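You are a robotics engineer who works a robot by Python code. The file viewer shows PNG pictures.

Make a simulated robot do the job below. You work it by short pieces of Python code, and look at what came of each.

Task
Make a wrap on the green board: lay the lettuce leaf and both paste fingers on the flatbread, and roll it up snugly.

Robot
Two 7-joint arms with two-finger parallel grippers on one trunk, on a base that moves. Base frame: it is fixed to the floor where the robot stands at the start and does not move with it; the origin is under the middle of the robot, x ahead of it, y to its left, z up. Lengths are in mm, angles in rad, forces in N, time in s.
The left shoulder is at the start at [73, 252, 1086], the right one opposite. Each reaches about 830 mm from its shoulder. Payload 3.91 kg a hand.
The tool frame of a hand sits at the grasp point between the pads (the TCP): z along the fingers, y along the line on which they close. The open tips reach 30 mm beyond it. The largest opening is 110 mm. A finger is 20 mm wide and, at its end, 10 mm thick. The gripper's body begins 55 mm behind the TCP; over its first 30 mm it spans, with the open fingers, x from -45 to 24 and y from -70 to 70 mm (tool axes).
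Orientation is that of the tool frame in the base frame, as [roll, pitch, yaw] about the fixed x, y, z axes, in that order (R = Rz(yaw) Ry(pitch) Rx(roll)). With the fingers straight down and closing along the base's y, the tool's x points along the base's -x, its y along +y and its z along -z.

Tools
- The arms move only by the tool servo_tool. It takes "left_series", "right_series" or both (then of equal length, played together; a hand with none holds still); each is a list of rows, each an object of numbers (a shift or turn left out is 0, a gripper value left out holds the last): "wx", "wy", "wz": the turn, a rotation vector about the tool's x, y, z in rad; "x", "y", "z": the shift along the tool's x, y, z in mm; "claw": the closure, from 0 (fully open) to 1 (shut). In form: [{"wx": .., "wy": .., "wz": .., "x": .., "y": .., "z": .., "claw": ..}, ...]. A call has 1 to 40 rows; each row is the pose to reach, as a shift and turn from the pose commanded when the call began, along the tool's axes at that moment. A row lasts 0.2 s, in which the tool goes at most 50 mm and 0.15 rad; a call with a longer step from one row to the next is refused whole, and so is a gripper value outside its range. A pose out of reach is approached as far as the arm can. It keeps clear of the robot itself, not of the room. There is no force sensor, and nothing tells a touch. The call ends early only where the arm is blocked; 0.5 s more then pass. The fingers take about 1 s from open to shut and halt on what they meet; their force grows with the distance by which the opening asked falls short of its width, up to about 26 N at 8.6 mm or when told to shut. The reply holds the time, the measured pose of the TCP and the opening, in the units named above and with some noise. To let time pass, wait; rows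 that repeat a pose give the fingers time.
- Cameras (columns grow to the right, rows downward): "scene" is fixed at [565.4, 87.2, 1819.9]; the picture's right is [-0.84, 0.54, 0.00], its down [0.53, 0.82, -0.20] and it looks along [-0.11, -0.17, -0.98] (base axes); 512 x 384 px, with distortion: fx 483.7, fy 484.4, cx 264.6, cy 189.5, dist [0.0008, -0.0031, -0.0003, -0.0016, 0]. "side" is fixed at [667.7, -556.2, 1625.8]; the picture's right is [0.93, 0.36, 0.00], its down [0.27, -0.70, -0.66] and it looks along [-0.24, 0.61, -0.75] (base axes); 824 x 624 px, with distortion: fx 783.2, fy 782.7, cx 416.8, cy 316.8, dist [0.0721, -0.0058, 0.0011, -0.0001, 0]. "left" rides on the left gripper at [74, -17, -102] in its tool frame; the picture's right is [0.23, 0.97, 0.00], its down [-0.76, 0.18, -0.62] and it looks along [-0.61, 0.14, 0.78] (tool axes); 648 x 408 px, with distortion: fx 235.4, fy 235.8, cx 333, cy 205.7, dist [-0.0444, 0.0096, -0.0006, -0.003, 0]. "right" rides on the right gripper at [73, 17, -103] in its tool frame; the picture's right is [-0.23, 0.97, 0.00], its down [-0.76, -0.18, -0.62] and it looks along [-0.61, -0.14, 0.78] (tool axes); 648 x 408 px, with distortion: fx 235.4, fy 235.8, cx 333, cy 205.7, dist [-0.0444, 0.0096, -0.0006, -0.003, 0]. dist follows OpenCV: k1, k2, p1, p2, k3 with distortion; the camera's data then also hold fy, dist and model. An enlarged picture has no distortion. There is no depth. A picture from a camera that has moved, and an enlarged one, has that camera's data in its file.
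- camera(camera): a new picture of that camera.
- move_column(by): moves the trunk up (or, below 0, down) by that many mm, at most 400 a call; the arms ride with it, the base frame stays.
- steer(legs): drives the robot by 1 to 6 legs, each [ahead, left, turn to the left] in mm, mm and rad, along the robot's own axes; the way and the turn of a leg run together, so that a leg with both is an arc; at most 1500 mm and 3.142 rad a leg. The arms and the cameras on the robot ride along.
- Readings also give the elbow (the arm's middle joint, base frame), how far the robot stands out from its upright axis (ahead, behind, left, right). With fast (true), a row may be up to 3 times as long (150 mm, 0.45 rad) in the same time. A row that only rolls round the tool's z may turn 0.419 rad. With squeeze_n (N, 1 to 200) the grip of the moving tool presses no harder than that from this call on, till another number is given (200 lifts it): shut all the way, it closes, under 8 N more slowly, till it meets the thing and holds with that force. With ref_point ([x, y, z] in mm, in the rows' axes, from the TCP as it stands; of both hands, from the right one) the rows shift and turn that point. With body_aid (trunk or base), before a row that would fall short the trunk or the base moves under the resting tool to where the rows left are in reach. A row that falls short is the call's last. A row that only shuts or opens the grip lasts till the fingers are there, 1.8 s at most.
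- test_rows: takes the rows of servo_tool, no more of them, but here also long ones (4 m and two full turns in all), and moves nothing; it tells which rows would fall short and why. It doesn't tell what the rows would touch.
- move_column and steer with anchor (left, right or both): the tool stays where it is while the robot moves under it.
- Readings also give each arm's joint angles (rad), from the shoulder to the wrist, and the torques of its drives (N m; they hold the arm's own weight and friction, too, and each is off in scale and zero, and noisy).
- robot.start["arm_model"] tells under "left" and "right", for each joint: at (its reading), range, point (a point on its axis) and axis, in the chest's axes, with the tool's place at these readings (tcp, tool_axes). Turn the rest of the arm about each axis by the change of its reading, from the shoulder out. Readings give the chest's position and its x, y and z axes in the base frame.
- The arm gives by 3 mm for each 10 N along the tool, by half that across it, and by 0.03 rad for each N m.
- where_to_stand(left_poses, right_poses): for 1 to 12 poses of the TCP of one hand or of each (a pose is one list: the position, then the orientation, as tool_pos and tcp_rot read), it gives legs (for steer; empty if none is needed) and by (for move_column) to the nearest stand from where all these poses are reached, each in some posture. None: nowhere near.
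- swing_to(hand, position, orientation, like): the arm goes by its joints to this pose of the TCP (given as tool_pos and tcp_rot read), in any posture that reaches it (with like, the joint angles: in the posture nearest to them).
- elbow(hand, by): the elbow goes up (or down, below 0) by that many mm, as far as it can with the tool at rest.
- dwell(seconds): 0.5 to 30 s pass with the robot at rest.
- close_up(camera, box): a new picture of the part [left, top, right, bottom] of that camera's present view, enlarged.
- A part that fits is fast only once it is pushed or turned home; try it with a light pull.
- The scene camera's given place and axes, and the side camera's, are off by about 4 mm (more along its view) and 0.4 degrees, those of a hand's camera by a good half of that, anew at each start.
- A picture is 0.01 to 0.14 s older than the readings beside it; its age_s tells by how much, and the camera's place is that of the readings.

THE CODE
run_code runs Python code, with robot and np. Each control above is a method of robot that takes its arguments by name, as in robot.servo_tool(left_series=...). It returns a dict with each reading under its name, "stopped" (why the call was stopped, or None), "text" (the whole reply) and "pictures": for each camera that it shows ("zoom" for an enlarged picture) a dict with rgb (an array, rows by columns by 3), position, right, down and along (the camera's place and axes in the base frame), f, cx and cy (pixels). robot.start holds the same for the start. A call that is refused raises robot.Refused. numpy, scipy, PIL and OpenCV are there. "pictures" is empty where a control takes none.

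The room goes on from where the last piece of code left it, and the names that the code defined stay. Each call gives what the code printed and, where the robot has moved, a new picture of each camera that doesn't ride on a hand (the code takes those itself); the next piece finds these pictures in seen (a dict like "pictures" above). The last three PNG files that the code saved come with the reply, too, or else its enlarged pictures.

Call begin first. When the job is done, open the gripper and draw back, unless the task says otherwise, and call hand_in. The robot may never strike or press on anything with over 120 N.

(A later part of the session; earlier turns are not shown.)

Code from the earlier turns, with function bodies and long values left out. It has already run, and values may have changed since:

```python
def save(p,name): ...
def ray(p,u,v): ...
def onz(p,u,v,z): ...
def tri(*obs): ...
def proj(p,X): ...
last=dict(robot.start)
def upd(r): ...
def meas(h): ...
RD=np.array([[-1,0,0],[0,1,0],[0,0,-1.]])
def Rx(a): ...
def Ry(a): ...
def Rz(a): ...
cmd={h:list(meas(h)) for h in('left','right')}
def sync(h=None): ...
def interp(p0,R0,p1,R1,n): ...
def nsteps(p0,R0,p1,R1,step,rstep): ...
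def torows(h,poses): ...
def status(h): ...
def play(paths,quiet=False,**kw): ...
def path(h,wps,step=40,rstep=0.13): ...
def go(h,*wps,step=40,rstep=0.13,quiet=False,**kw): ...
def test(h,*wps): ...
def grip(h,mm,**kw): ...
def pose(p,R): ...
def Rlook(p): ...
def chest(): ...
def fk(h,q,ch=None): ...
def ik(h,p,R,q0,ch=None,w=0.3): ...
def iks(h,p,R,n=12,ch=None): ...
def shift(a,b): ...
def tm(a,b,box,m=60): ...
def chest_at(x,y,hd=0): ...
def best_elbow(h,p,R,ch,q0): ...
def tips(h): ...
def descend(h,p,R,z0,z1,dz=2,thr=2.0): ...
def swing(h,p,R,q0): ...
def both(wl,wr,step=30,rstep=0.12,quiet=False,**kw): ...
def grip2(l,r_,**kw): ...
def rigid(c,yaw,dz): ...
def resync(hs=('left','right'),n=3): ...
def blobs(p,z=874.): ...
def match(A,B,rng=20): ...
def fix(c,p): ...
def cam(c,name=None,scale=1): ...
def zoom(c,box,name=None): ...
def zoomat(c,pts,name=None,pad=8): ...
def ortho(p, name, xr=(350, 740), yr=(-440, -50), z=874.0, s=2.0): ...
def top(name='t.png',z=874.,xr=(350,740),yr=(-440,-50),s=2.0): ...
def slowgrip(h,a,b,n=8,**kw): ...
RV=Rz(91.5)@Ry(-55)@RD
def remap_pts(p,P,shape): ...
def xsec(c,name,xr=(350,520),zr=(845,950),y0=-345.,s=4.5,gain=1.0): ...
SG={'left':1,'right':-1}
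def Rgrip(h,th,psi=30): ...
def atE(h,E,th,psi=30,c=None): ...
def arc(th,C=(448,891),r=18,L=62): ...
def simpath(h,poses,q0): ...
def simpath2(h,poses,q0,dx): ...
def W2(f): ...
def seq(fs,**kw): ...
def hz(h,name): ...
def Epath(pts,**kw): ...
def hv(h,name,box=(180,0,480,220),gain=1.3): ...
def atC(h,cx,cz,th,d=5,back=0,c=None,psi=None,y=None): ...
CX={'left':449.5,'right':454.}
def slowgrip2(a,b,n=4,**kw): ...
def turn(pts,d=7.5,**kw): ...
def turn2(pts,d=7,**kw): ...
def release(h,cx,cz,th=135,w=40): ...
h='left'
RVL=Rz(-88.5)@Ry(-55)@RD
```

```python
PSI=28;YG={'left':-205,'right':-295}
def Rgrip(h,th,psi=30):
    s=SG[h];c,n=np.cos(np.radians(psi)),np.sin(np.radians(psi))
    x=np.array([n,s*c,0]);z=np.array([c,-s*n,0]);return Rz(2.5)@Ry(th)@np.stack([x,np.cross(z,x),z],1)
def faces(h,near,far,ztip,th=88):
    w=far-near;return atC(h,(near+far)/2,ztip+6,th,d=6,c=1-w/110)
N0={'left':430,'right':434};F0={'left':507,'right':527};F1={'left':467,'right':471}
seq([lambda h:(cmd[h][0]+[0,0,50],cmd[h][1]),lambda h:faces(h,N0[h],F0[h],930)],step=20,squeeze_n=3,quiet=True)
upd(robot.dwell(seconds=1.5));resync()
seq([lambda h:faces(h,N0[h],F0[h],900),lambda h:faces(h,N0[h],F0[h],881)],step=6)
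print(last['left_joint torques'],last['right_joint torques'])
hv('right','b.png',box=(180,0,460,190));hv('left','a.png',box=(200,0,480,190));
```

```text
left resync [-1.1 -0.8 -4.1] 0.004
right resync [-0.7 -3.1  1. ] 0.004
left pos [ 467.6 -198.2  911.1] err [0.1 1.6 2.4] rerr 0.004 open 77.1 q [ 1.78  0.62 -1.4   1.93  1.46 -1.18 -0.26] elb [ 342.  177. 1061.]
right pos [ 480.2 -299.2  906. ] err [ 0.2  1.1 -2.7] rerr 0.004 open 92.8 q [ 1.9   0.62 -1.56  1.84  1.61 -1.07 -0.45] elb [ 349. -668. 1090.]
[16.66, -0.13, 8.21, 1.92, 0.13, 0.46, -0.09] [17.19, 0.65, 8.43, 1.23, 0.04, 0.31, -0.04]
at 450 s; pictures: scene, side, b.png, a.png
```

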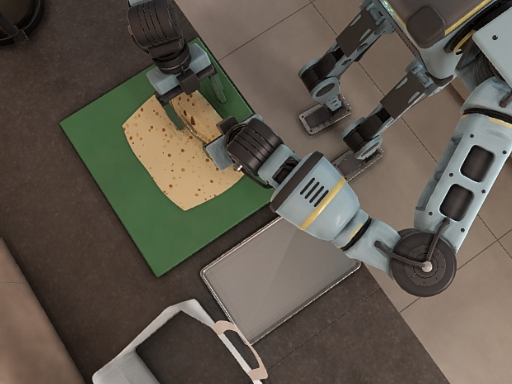

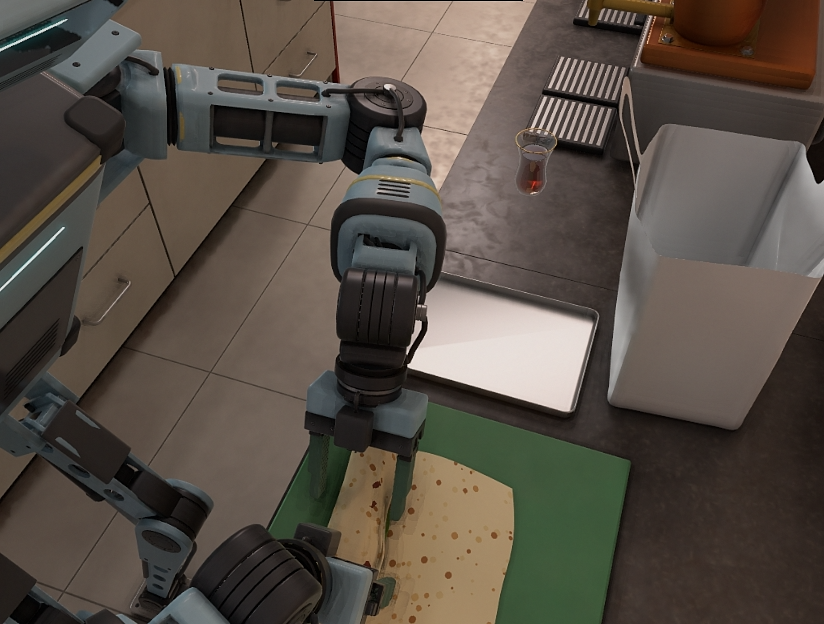

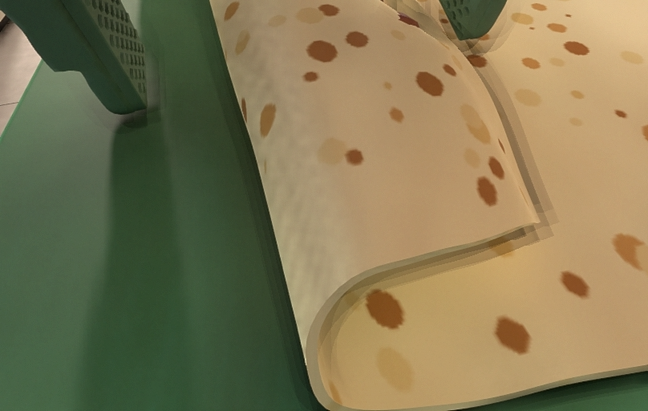

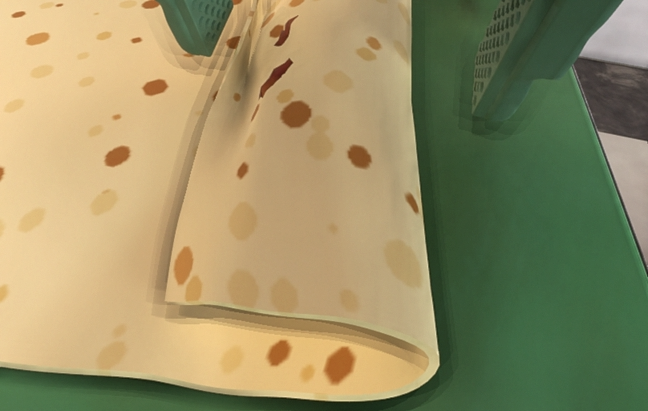

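```python
import inspect
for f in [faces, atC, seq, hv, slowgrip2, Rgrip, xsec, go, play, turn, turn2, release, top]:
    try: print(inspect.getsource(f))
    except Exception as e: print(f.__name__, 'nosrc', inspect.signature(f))
status()
hv('left','l.png',(200,0,480,190)); hv('right','r.png',(180,0,460,190))
zoom('side',[280,420,470,624],'s.png')
```

```text
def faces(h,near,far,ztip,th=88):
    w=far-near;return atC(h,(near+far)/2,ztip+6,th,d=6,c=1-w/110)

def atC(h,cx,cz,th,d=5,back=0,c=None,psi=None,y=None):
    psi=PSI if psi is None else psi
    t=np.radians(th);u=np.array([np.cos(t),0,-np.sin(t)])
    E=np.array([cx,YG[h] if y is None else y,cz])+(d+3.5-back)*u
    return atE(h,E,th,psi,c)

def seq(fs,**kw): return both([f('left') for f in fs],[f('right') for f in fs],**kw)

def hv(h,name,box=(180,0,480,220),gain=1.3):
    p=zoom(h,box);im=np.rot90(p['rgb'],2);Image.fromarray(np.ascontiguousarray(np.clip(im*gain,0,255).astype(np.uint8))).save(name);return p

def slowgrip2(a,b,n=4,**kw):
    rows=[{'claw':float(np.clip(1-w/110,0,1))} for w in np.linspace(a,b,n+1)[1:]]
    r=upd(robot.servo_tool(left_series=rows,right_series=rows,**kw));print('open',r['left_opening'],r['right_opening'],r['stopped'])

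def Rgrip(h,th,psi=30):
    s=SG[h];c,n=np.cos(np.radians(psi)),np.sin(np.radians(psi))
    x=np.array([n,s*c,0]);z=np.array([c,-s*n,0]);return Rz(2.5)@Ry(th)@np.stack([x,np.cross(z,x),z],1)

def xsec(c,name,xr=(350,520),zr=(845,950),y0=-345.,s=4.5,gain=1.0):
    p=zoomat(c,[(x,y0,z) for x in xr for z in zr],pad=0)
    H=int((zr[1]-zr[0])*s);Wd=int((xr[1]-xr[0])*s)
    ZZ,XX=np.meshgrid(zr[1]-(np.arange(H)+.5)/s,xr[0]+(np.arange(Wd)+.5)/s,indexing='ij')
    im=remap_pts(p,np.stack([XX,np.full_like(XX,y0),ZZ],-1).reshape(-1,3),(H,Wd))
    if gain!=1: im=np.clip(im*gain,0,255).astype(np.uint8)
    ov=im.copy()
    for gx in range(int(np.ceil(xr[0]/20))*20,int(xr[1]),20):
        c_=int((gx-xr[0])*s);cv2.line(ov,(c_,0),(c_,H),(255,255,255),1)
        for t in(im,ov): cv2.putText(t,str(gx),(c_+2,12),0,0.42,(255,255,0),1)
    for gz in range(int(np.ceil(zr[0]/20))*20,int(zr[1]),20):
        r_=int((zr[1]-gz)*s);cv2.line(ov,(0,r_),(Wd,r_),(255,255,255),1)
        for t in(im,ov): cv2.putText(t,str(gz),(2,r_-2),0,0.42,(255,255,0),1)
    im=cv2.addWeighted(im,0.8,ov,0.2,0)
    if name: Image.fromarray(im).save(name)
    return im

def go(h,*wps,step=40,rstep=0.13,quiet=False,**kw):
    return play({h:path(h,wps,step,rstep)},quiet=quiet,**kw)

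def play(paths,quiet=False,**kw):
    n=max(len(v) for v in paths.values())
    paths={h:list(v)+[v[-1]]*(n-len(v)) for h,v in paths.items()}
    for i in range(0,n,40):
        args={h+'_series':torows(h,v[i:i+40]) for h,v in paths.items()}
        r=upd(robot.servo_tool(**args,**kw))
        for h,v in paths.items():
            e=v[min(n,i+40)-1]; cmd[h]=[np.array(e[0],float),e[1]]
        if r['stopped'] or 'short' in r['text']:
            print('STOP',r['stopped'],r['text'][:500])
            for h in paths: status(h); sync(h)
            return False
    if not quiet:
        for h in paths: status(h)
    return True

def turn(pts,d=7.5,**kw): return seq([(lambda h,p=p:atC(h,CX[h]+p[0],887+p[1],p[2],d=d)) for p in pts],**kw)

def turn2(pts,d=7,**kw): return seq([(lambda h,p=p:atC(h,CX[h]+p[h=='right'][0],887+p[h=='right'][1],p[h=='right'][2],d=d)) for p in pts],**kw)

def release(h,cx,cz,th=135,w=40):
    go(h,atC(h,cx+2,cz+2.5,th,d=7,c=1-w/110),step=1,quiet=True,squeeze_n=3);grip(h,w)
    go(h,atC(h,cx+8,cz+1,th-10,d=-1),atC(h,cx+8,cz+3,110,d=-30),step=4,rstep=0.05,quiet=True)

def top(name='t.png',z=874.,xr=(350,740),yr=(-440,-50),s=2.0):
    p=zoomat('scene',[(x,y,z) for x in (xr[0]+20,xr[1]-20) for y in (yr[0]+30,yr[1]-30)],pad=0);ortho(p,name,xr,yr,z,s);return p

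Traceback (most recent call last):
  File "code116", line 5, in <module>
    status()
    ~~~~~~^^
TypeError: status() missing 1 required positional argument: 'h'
at 450 s; pictures: none, as the robot has not moved
```

```python
status('left');status('right')
hv('left','l.png',(200,0,480,190)); hv('right','r.png',(180,0,460,190))
zoom('side',[280,420,470,624],'s.png');
```

```text
left pos [ 467.6 -198.2  911.1] err [0.1 1.6 2.4] rerr 0.004 open 77.1 q [ 1.78  0.62 -1.4   1.93  1.46 -1.18 -0.26] elb [ 342.  177. 1061.]
right pos [ 480.2 -299.2  906. ] err [ 0.2  1.1 -2.7] rerr 0.004 open 92.8 q [ 1.9   0.62 -1.56  1.84  1.61 -1.07 -0.45] elb [ 349. -668. 1090.]
at 450 s; pictures: l.png, r.png, s.png
```

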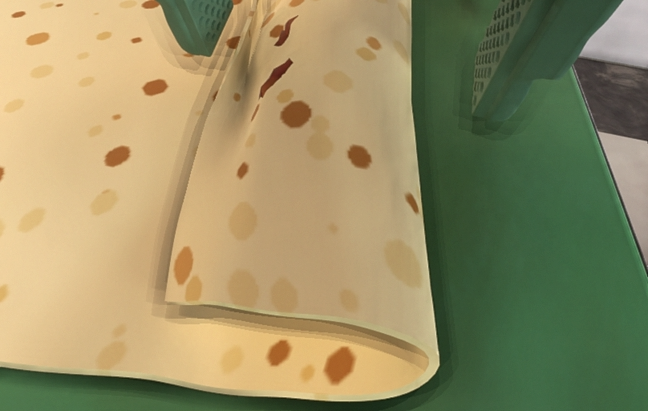

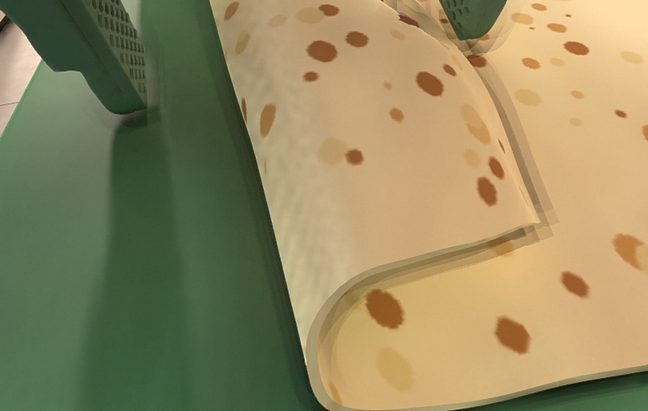

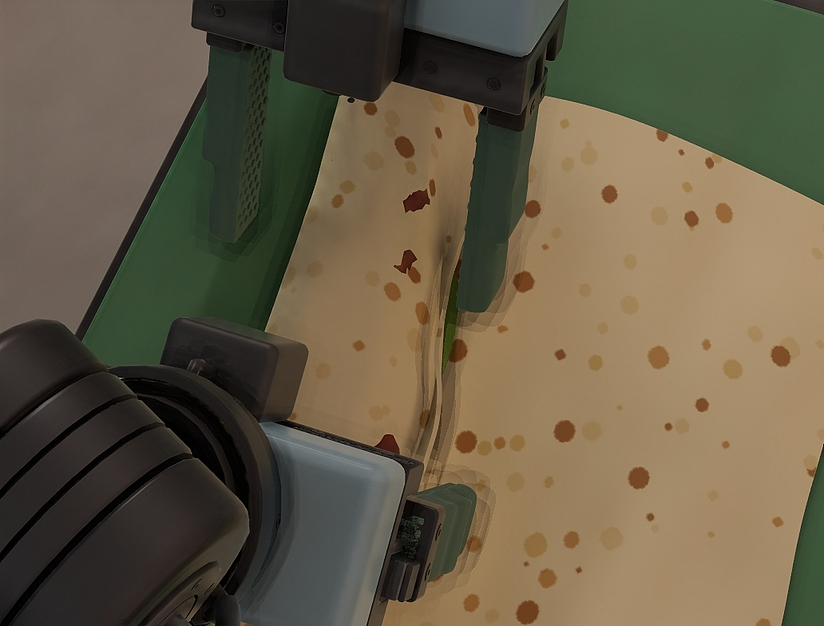

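```python
ZC={'left':-1.5,'right':1.5}
def fstep(t0,t1,n):
    return seq([(lambda h,t=t:faces(h,N0[h],F0[h]+(F1[h]-F0[h])*t,881+ZC[h])) for t in np.linspace(t0,t1,n+1)[1:]],step=40,squeeze_n=3)
F1={'left':467,'right':471}
fstep(0,0.55,6)
hv('left','l.png',(200,0,480,190)); hv('right','r.png',(180,0,460,190))
zoom('side',[280,420,470,624],'s.png');
```

```text
left pos [ 459.1 -198.1  910.3] err [2.6 1.7 3.1] rerr 0.004 open 55.4 q [ 1.77  0.63 -1.4   1.96  1.45 -1.17 -0.24] elb [ 338.  178. 1057.]
right pos [ 464.6 -298.1  908.7] err [ 0.   2.2 -1.5] rerr 0.004 open 70.2 q [ 1.9   0.64 -1.56  1.9   1.59 -1.07 -0.39] elb [ 347. -673. 1091.]
at 453 s; pictures: scene, side, l.png, r.png, s.png
```

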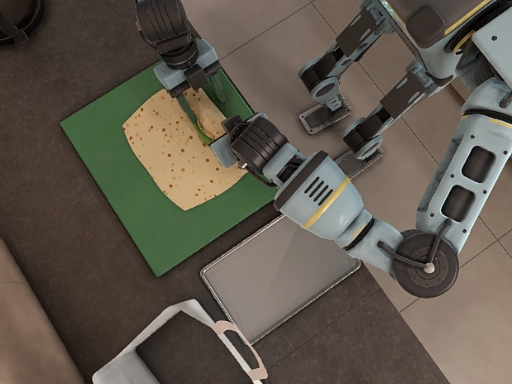

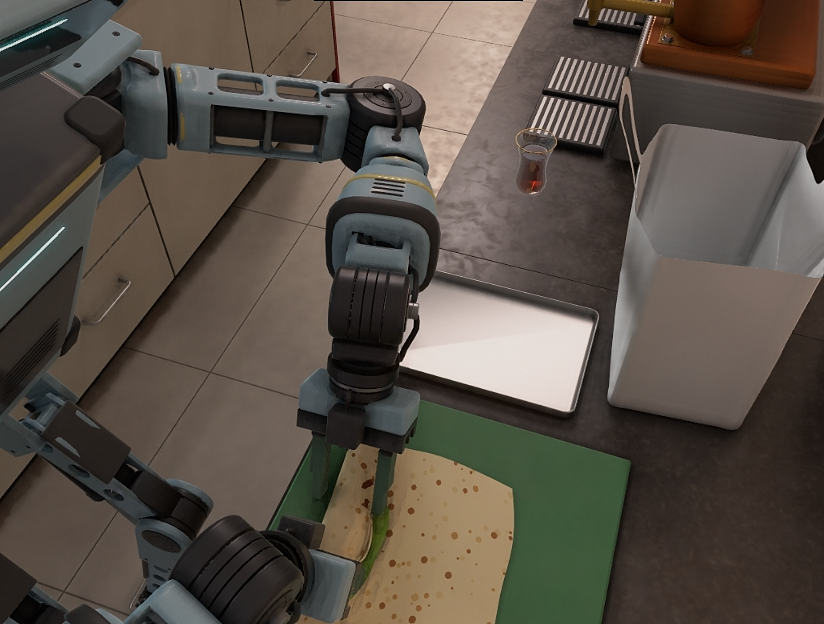

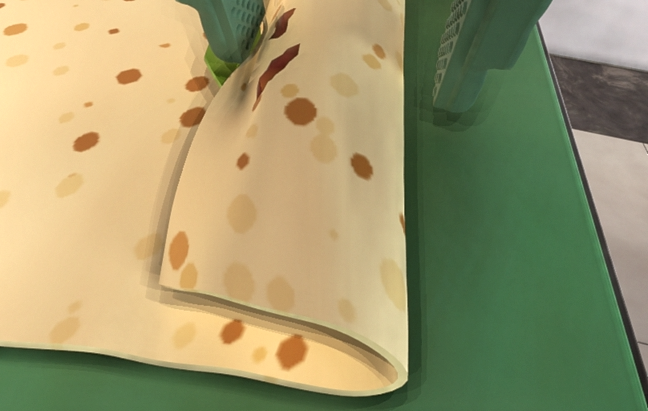

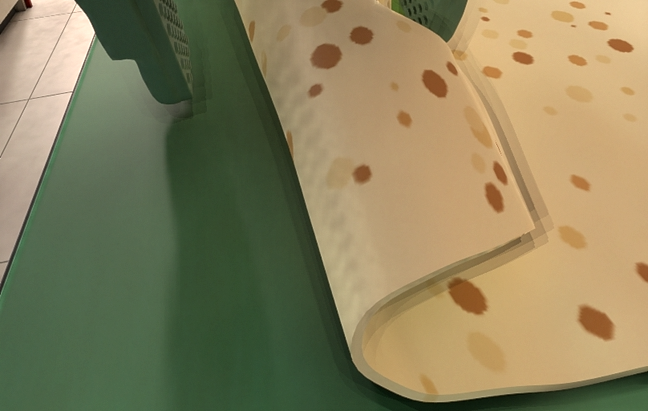

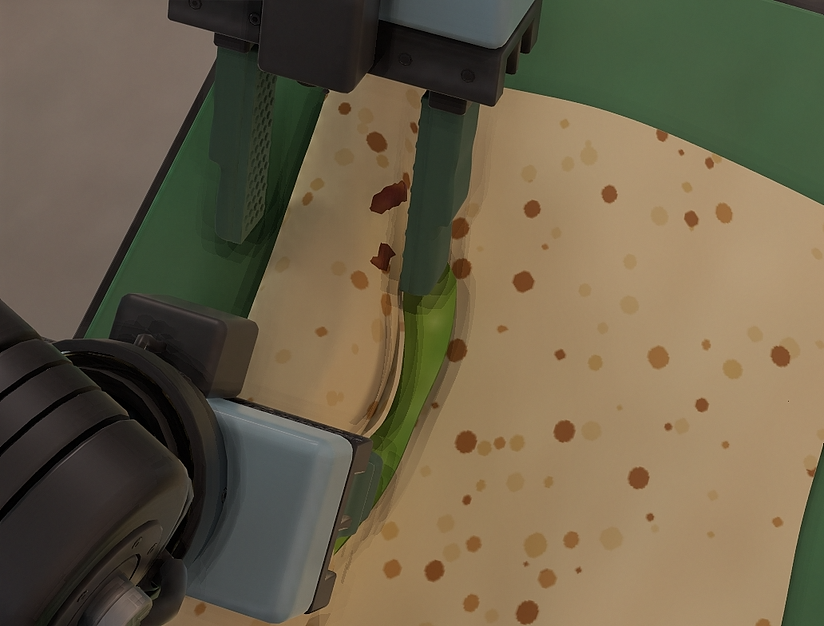

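```python
fstep(0.55,1.0,5)
hv('left','l.png',(200,0,480,190)); hv('right','r.png',(180,0,460,190))
zoom('side',[280,420,470,624],'s.png');
```

```text
left pos [ 448.  -199.2  910.3] err [0.5 0.6 3.1] rerr 0.004 open 37.1 q [ 1.78  0.64 -1.42  2.    1.44 -1.16 -0.21] elb [ 342.  183. 1060.]
right pos [ 452.5 -297.6  908.4] err [ 0.5  2.7 -1.8] rerr 0.005 open 39.4 q [ 1.9   0.65 -1.56  1.95  1.56 -1.07 -0.36] elb [ 342. -674. 1092.]
at 455 s; pictures: scene, side, l.png, r.png, s.png
```

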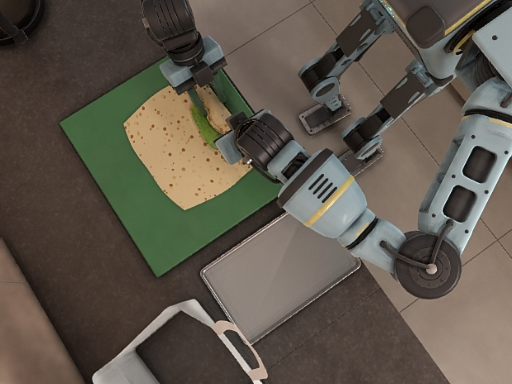

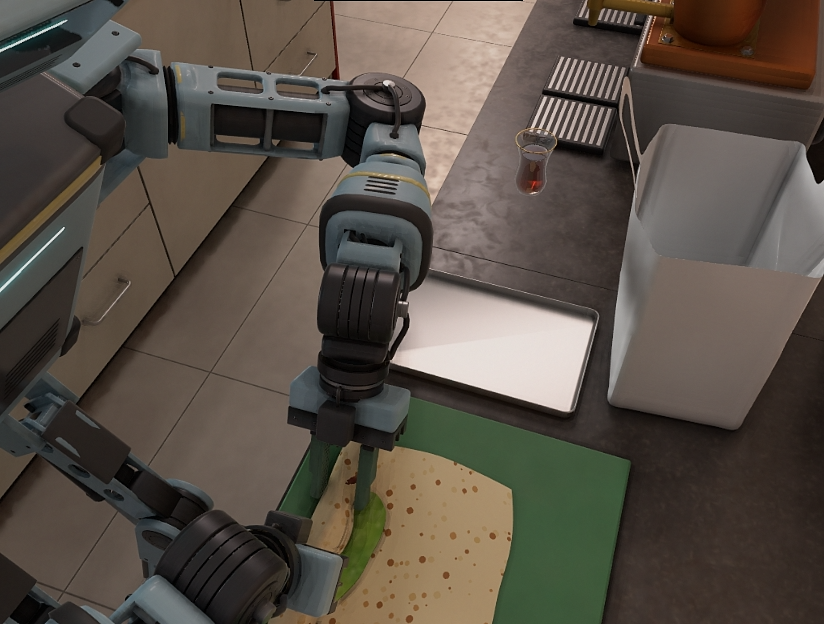

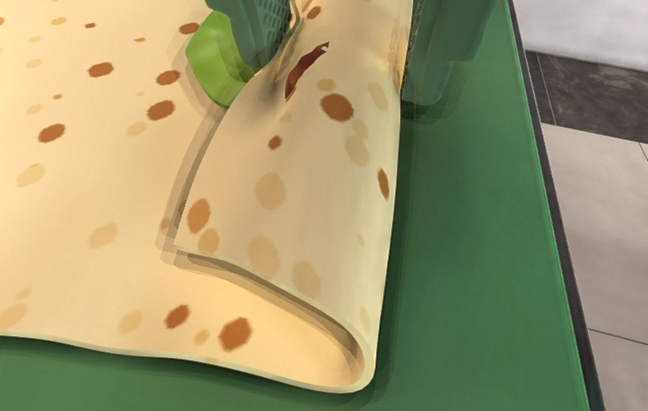

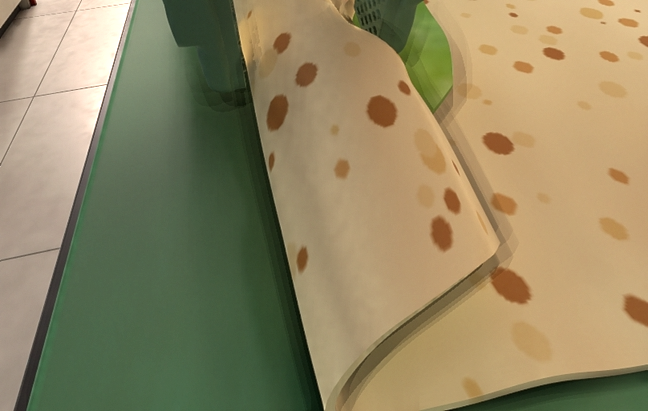

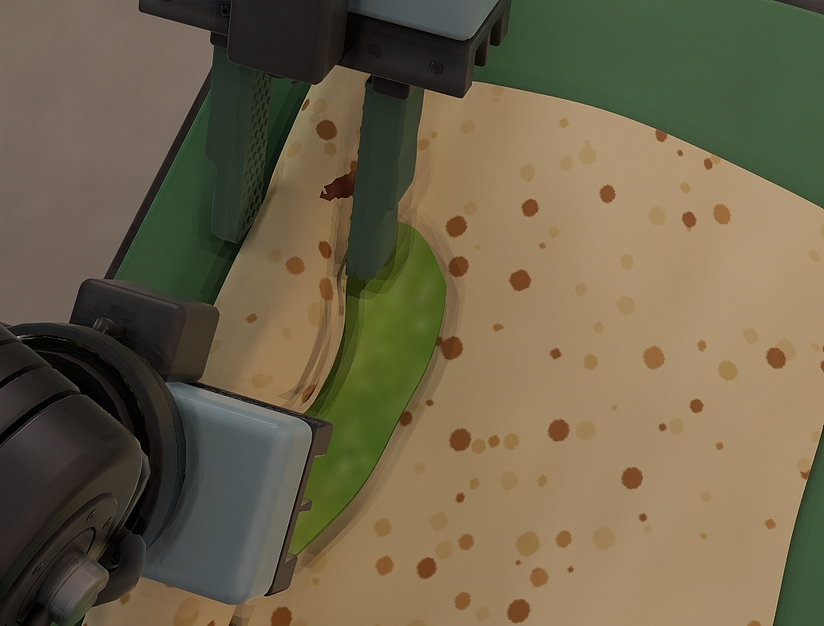

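```python
C={'left':[448.5,887+ZC['left']],'right':[452.5,887+ZC['right']]}
slowgrip2(36,22,4,squeeze_n=3)
status('left');status('right')
hv('left','l.png',(200,0,480,190)); hv('right','r.png',(180,0,460,190))
zoom('side',[280,420,470,624],'s.png');
```

```text
open 29.2 29.4 None
left pos [ 449.1 -199.1  911.1] err [1.6 0.7 3.9] rerr 0.005 open 29.2 q [ 1.78  0.64 -1.42  2.    1.44 -1.15 -0.21] elb [ 338.  183. 1059.]
right pos [ 452.1 -297.6  908.4] err [ 0.1  2.7 -1.8] rerr 0.005 open 29.4 q [ 1.9   0.65 -1.56  1.95  1.56 -1.07 -0.36] elb [ 342. -674. 1092.]
at 457 s; pictures: scene, side, l.png, r.png, s.png
```

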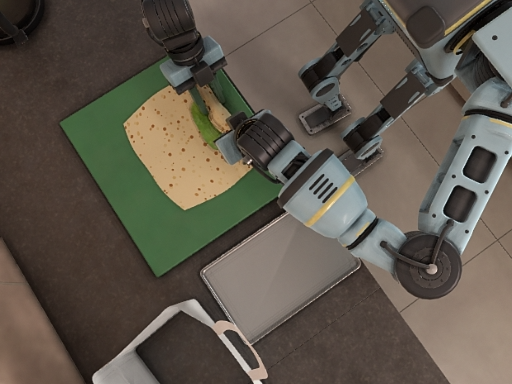

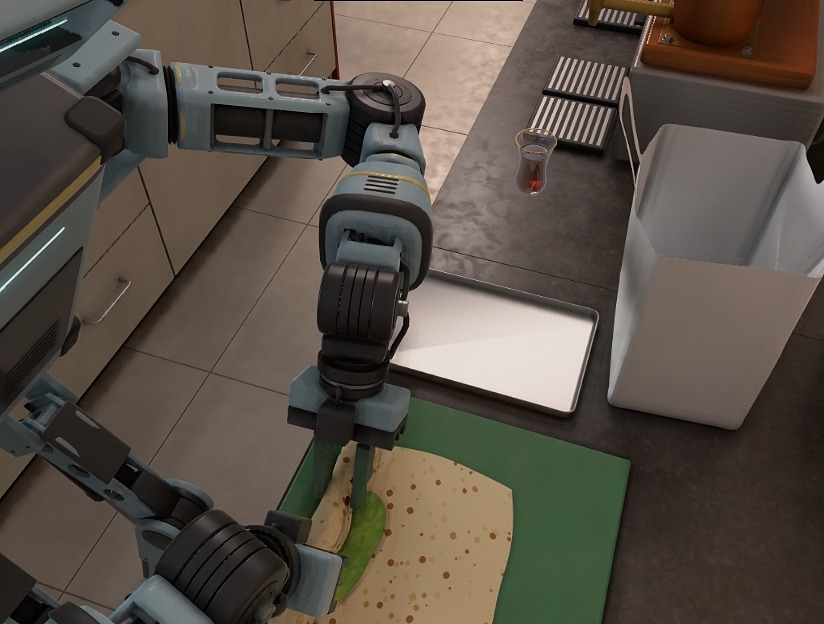

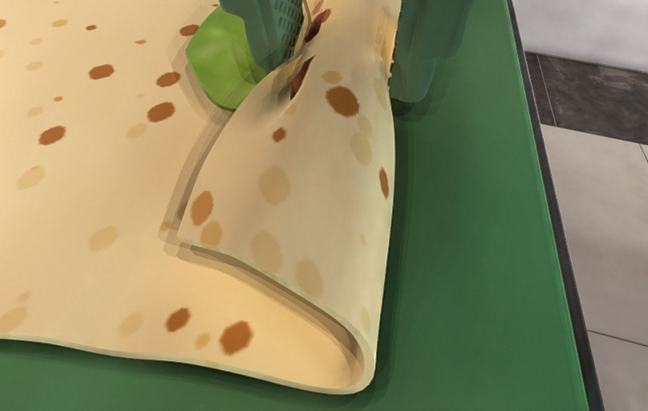

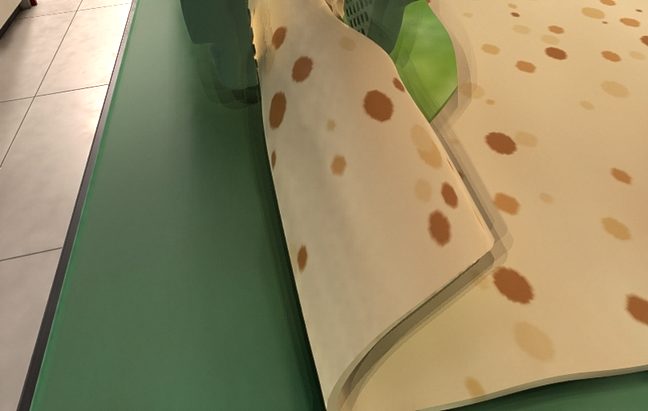

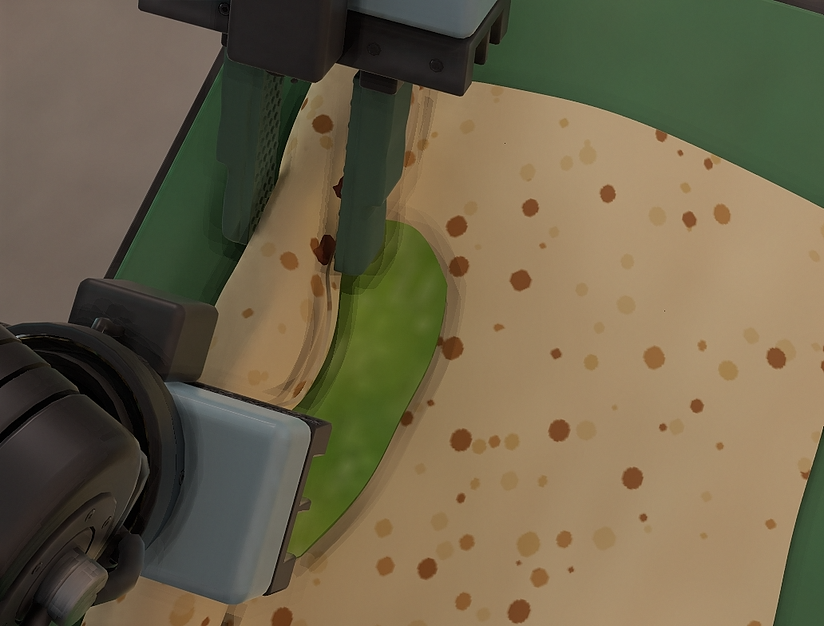

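```python
def zmin(th,w,d,fn=872.7,ff=875.7):
    t=np.radians(th);c,s=np.cos(t),np.sin(t)
    near=d*s+((w/2+10) if c>0 else w/2)*c-1.5*min(1,abs(c)/0.2)
    far =d*s-((w/2+10) if c<0 else w/2)*c-1.5*min(1,abs(c)/0.2)
    return max(fn+near,ff+far)
for th in (60,68,75,88,100,110,120,125): print(th,[round(zmin(th,w,d),1) for w,d in((29,6),(38,6),(29,4),(38,4))])
for h in ('left','right'):
    p,R=meas(h)[:2];print(h,p+R@np.array([10,0,30.]),cmd[h][0]+cmd[h][1]@np.array([10,0,30.]))
```

```text
60 [np.float64(888.6), np.float64(890.9), np.float64(886.9), np.float64(889.2)]
68 [np.float64(885.9), np.float64(887.6), np.float64(884.1), np.float64(885.8)]
75 [np.float64(883.3), np.float64(884.5), np.float64(881.4), np.float64(882.6)]
88 [np.float64(880.9), np.float64(880.8), np.float64(878.9), np.float64(878.8)]
100 [np.float64(884.6), np.float64(885.3), np.float64(882.6), np.float64(883.4)]
110 [np.float64(888.2), np.float64(889.8), np.float64(886.3), np.float64(887.9)]
120 [np.float64(891.6), np.float64(893.9), np.float64(889.9), np.float64(892.2)]
125 [np.float64(893.2), np.float64(895.7), np.float64(891.5), np.float64(894.1)]
left [ 450.47183146 -204.44628409  879.9626378 ] [ 448.83154522 -205.          876.00578714]
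right [ 452.94770416 -292.40448191  877.21846717] [ 452.83154522 -295.          879.00578714]
at 457 s; pictures: none, as the robot has not moved
```

```python
resync()
S={}
def derive(h,cz,th):
    p,R=cmd[h];E=p+R@np.array([10,0,30.]);t=np.radians(th)
    dd=(cz-E[2])/np.sin(t);cx=E[0]-dd*np.cos(t)
    S[h]=dict(cx=cx,cz=cz,th=th,d=dd-3.5,y=E[1],w=last[h+'_opening'])
    print(h,{k:round(float(v),1) for k,v in S[h].items()})
for h in ('left','right'): derive(h,887,88)
def pose(h,s,c=None): return atC(h,s['cx'],s['cz'],s['th'],d=s['d'],y=s['y'],c=c)
def stroke(hs,th1,r=14.,z0=887.,n=8,extra=0,**kw):
    P={}
    for h in hs:
        s0=dict(S[h]);P[h]=[]
        for t in np.linspace(0,1,n+1)[1:]:
            s=dict(s0);s['th']=s0['th']+(th1-s0['th'])*t
            s['cx']=s0['cx']+(r*np.radians(th1-s0['th'])+extra)*t
            s['cz']=max(s0['cz']+(z0-s0['cz'])*min(1,2*t),zmin(s['th'],last[h+'_opening']+1,s['d']))
            P[h].append(pose(h,s))
        S[h]=s
    ok=play(P,**kw)
    for h in hs: print(h,{k:round(float(v),1) for k,v in S[h].items()})
    return ok
def looks():
    hv('left','l.png',(200,0,480,190)); hv('right','r.png',(180,0,460,190));zoom('side',[280,420,470,624],'s.png')
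stroke(('left','right'),120,squeeze_n=3);looks()
```

```text
left resync [1.7 0.6 3.9] 0.005
right resync [ 0.1  2.7 -1.7] 0.005
left {'cx': 450.3, 'cz': 887.0, 'th': 88.0, 'd': 3.5, 'y': -204.5, 'w': 29.2}
right {'cx': 452.6, 'cz': 887.0, 'th': 88.0, 'd': 6.2, 'y': -292.4, 'w': 29.4}
left pos [ 469.6 -197.   914.2] err [-0.4  1.6  3.5] rerr 0.004 open 28.0 q [ 1.76  0.49 -1.36  1.52  1.98 -1.43 -0.42] elb [ 360.  139. 1045.]
right pos [ 473.7 -296.9  913.6] err [2.3 0.1 2.8] rerr 0.009 open 30.2 q [ 1.86  0.48 -1.5   1.46  2.1  -1.42 -0.56] elb [ 366. -622. 1071.]
left {'cx': 458.1, 'cz': 889.8, 'th': 120.0, 'd': 3.5, 'y': -204.5, 'w': 29.2}
right {'cx': 460.4, 'cz': 892.2, 'th': 120.0, 'd': 6.2, 'y': -292.4, 'w': 29.4}
at 461 s; pictures: scene, side, l.png, r.png, s.png
```

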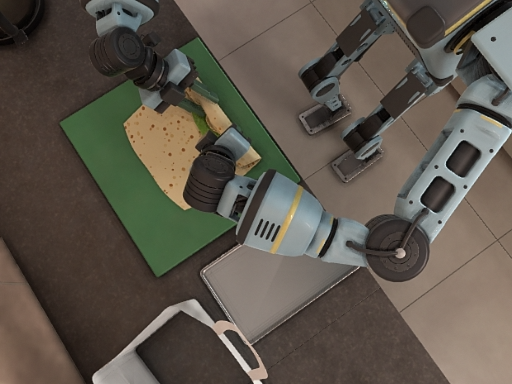

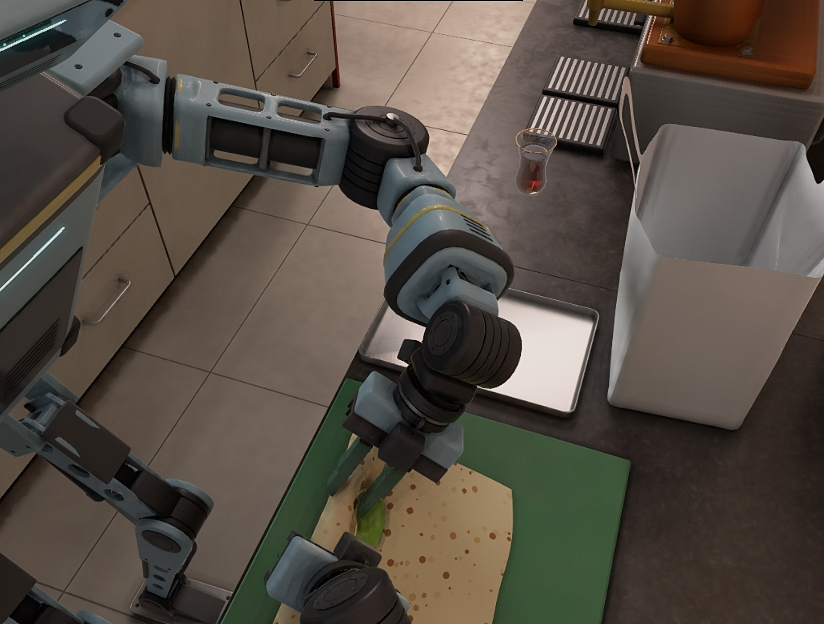

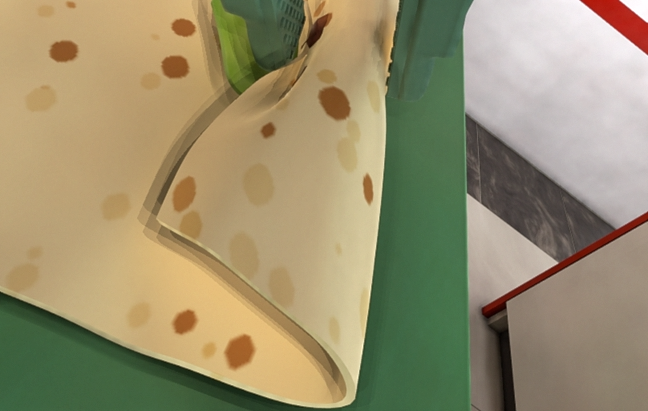

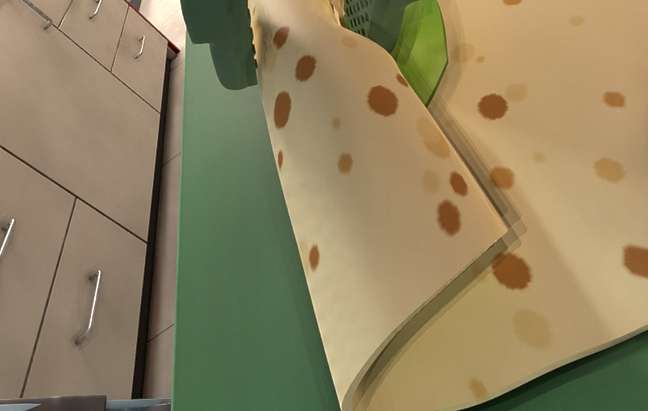

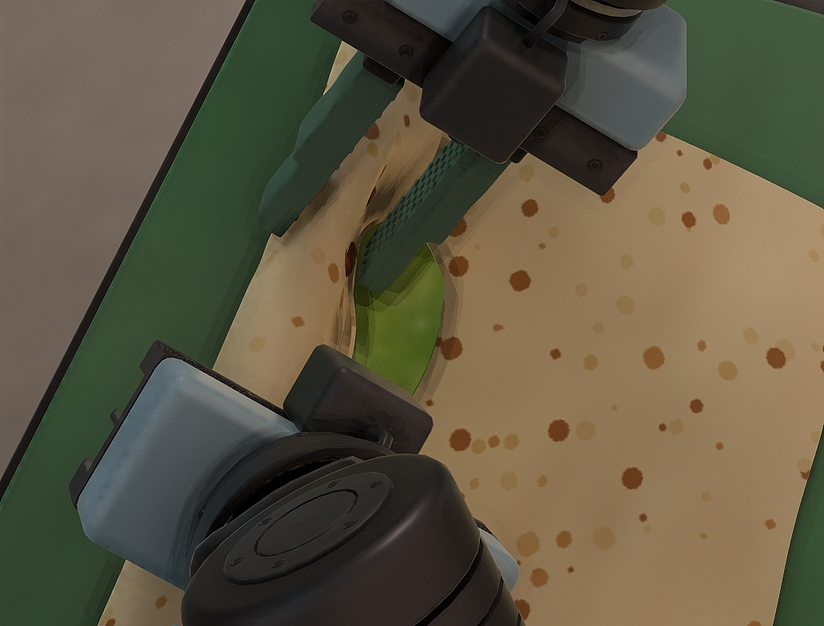

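```python
def err(h): return (meas(h)[0]-cmd[h][0]).round(1)
def swingback(h,th1=68,w=39,d=6,z0=887.,dx=0.,n=8,**kw):
    s0=dict(S[h]);c=1-w/110;P=[]
    s=dict(s0);s['cz']=max(s0['cz'],zmin(s0['th'],w,s0['d']))
    w0=last[h+'_opening']
    P=[pose(h,s,1-(w0+w)/2/110),pose(h,s,c),pose(h,s,c),pose(h,s,c)]
    play({h:P},quiet=True,squeeze_n=3);print('opened',last[h+'_opening'],err(h))
    s0=dict(s);P=[]
    for t in np.linspace(0,1,n+1)[1:]:
        s=dict(s0);s['th']=s0['th']+(th1-s0['th'])*t;s['d']=s0['d']+(d-s0['d'])*t;s['cx']=s0['cx']+dx*t
        s['cz']=max(s0['cz']+(z0-s0['cz'])*min(1,2*t),zmin(s['th'],w,s['d']))
        P.append(pose(h,s,c))
    S[h]=s;play({h:P},**kw);print(h,{k:round(float(v),1) for k,v in S[h].items()})
swingback('left',90,n=5);looks()
```

```text
opened 38.1 [-0.7 -1.   3.2]
left pos [ 455.2 -199.2  907.9] err [-2.7  0.1 -0.8] rerr 0.005 open 39.3 q [ 1.8   0.62 -1.43  1.94  1.5  -1.17 -0.25] elb [ 346.  177. 1063.]
left {'cx': 458.1, 'cz': 887.0, 'th': 90.0, 'd': 6.0, 'y': -204.5, 'w': 29.2}
at 463 s; pictures: scene, side, l.png, r.png, s.png
```

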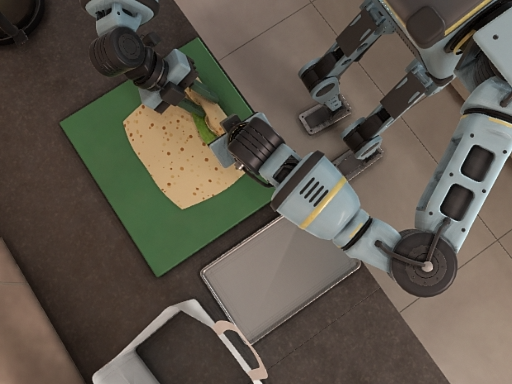

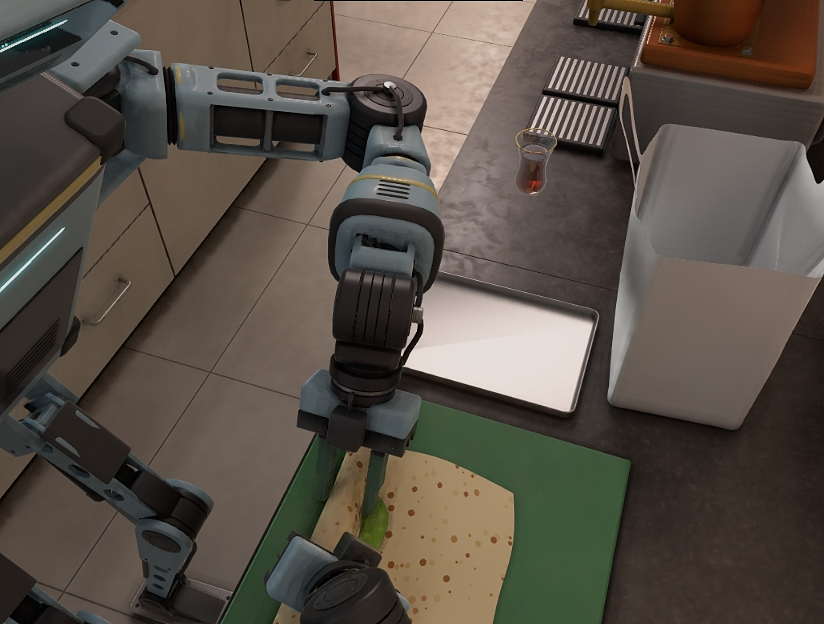

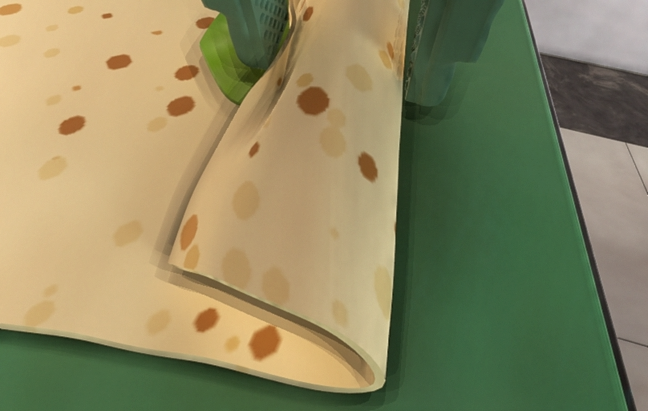

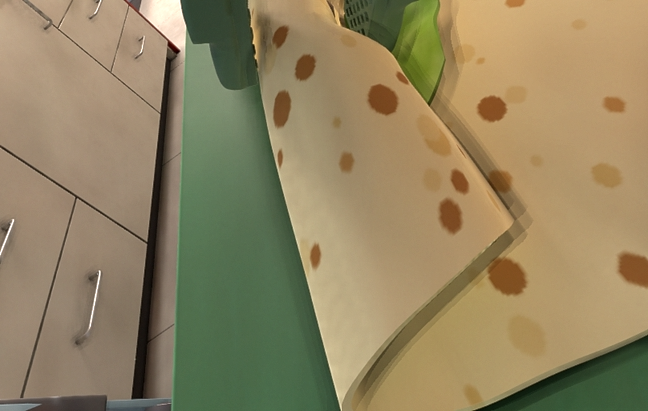

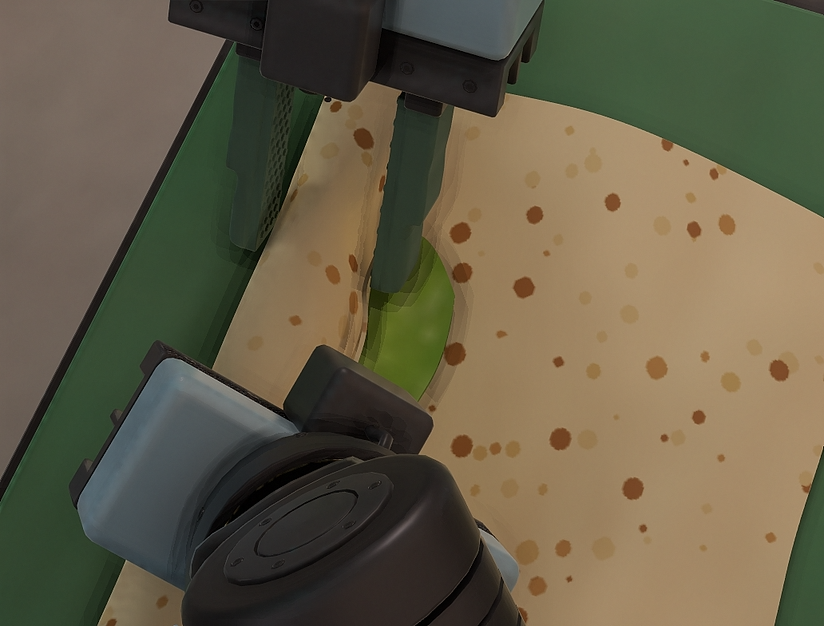

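```python
zoom('side',[320,470,410,560],'s.png');hv('left','l.png',(270,120,410,260));zoom('scene',[170,70,260,160],'t.png');
```

```text
at 463 s; pictures: s.png, l.png, t.png
```

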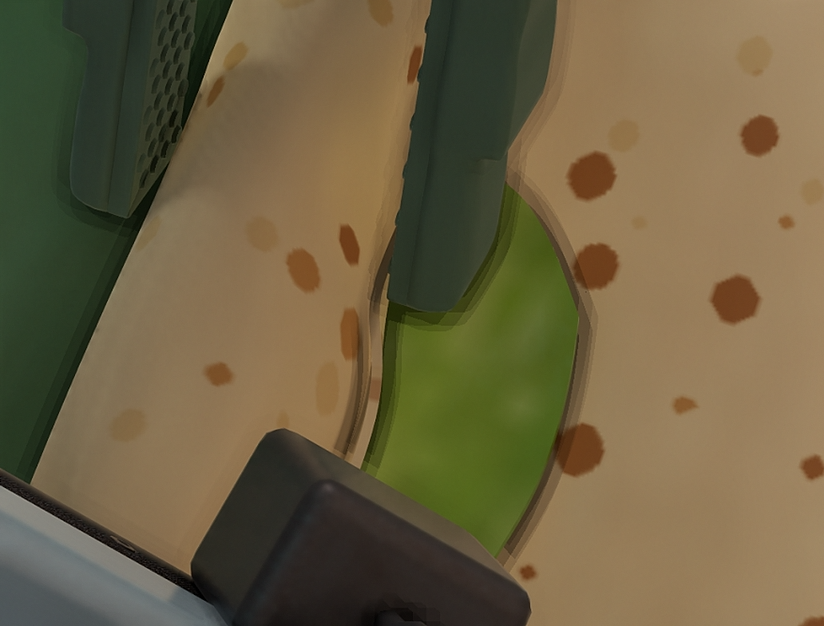

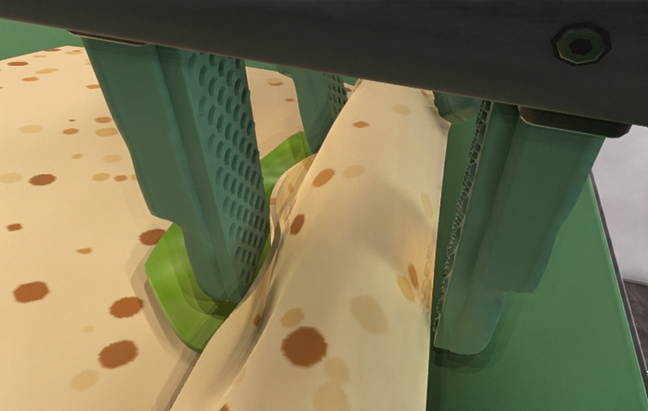

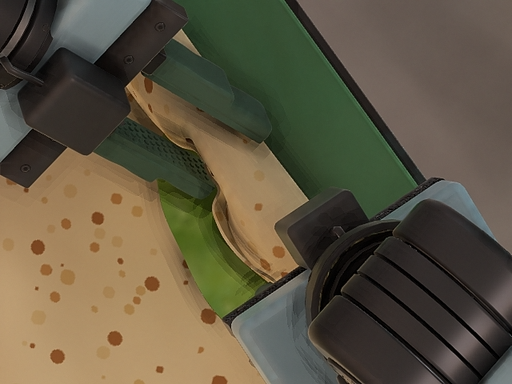

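```python
def closeon(h,a=None,b=22):
    a=last[h+'_opening'] if a is None else a
    slowgrip(h,a,b,4,squeeze_n=3) 
s0=S['left']
P=[]
for t in np.linspace(0,1,5)[1:]:
    s=dict(s0);s['th']=90-22*t;s['cz']=max(887,zmin(s['th'],39,6));P.append(pose('left',s))
S['left']=s;play({'left':P})
closeon('left');status('left')
hv('left','l.png',(230,60,450,260));zoom('side',[280,420,470,624],'s.png');
```

```text
left pos [ 446.8 -199.6  910.9] err [-3.   0.2  3. ] rerr 0.006 open 39.6 q [ 1.77  0.68 -1.48  2.19  1.   -1.12 -0.05] elb [ 332.  190. 1058.]
left opening 26.3 None
left pos [ 448.2 -200.   909.3] err [-1.6 -0.2  1.4] rerr 0.004 open 26.3 q [ 1.77  0.67 -1.49  2.18  0.98 -1.12 -0.05] elb [ 332.  190. 1054.]
at 466 s; pictures: scene, side, l.png, s.png
```

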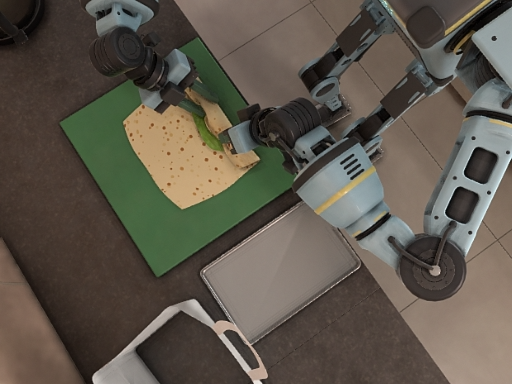

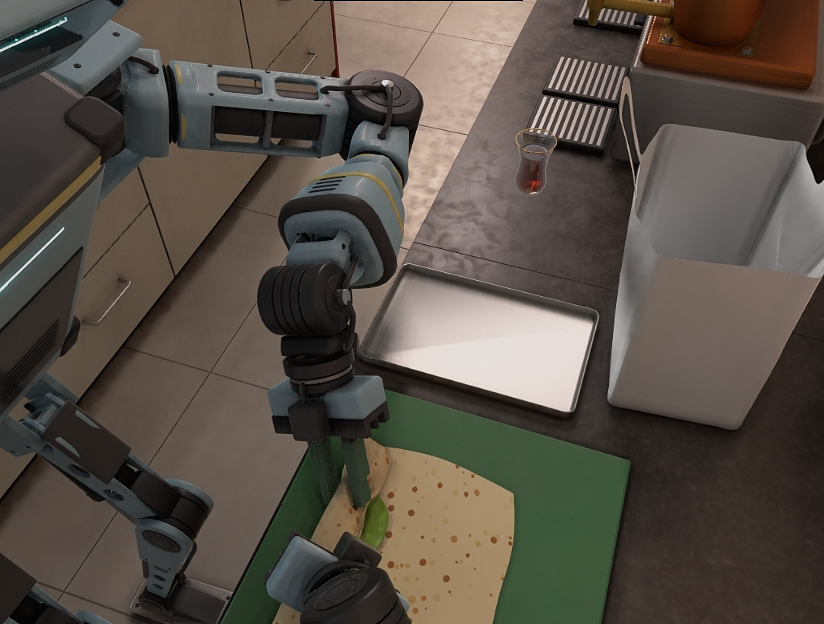

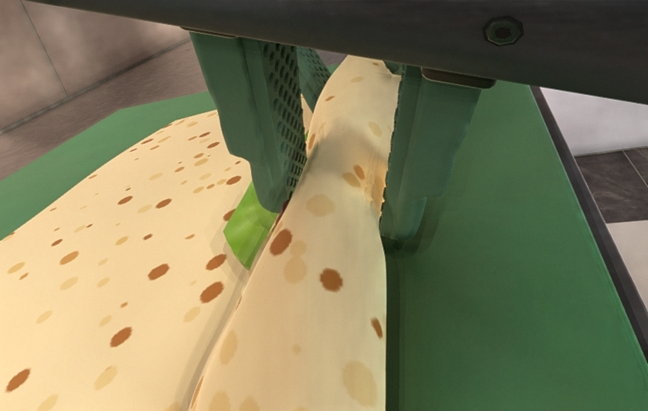

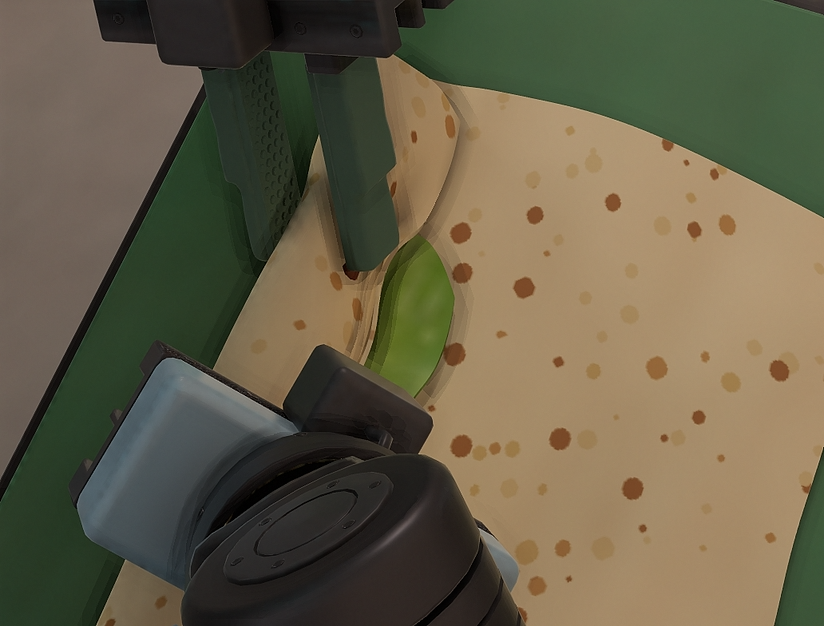

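```python
swingback('right',68,n=9)
hv('right','r0.png',(210,60,430,260))
closeon('right');status('right')
hv('right','r.png',(210,60,430,260));zoom('side',[280,420,470,624],'s.png');
```

```text
opened 38.3 [ 0.2 -0.6  3.1]
right pos [ 451.7 -298.2  912.3] err [-0.8 -0.   4.4] rerr 0.007 open 39.0 q [ 1.9   0.71 -1.63  2.16  1.08 -0.96 -0.14] elb [ 330. -692. 1092.]
right {'cx': 460.4, 'cz': 887.8, 'th': 68.0, 'd': 6.0, 'y': -292.4, 'w': 29.4}
right opening 25.4 None
right pos [ 451.8 -296.8  909.9] err [-0.7  1.4  2. ] rerr 0.007 open 25.4 q [ 1.9   0.7  -1.63  2.15  1.09 -0.97 -0.15] elb [ 330. -688. 1088.]
at 471 s; pictures: scene, side, r0.png, r.png, s.png
```

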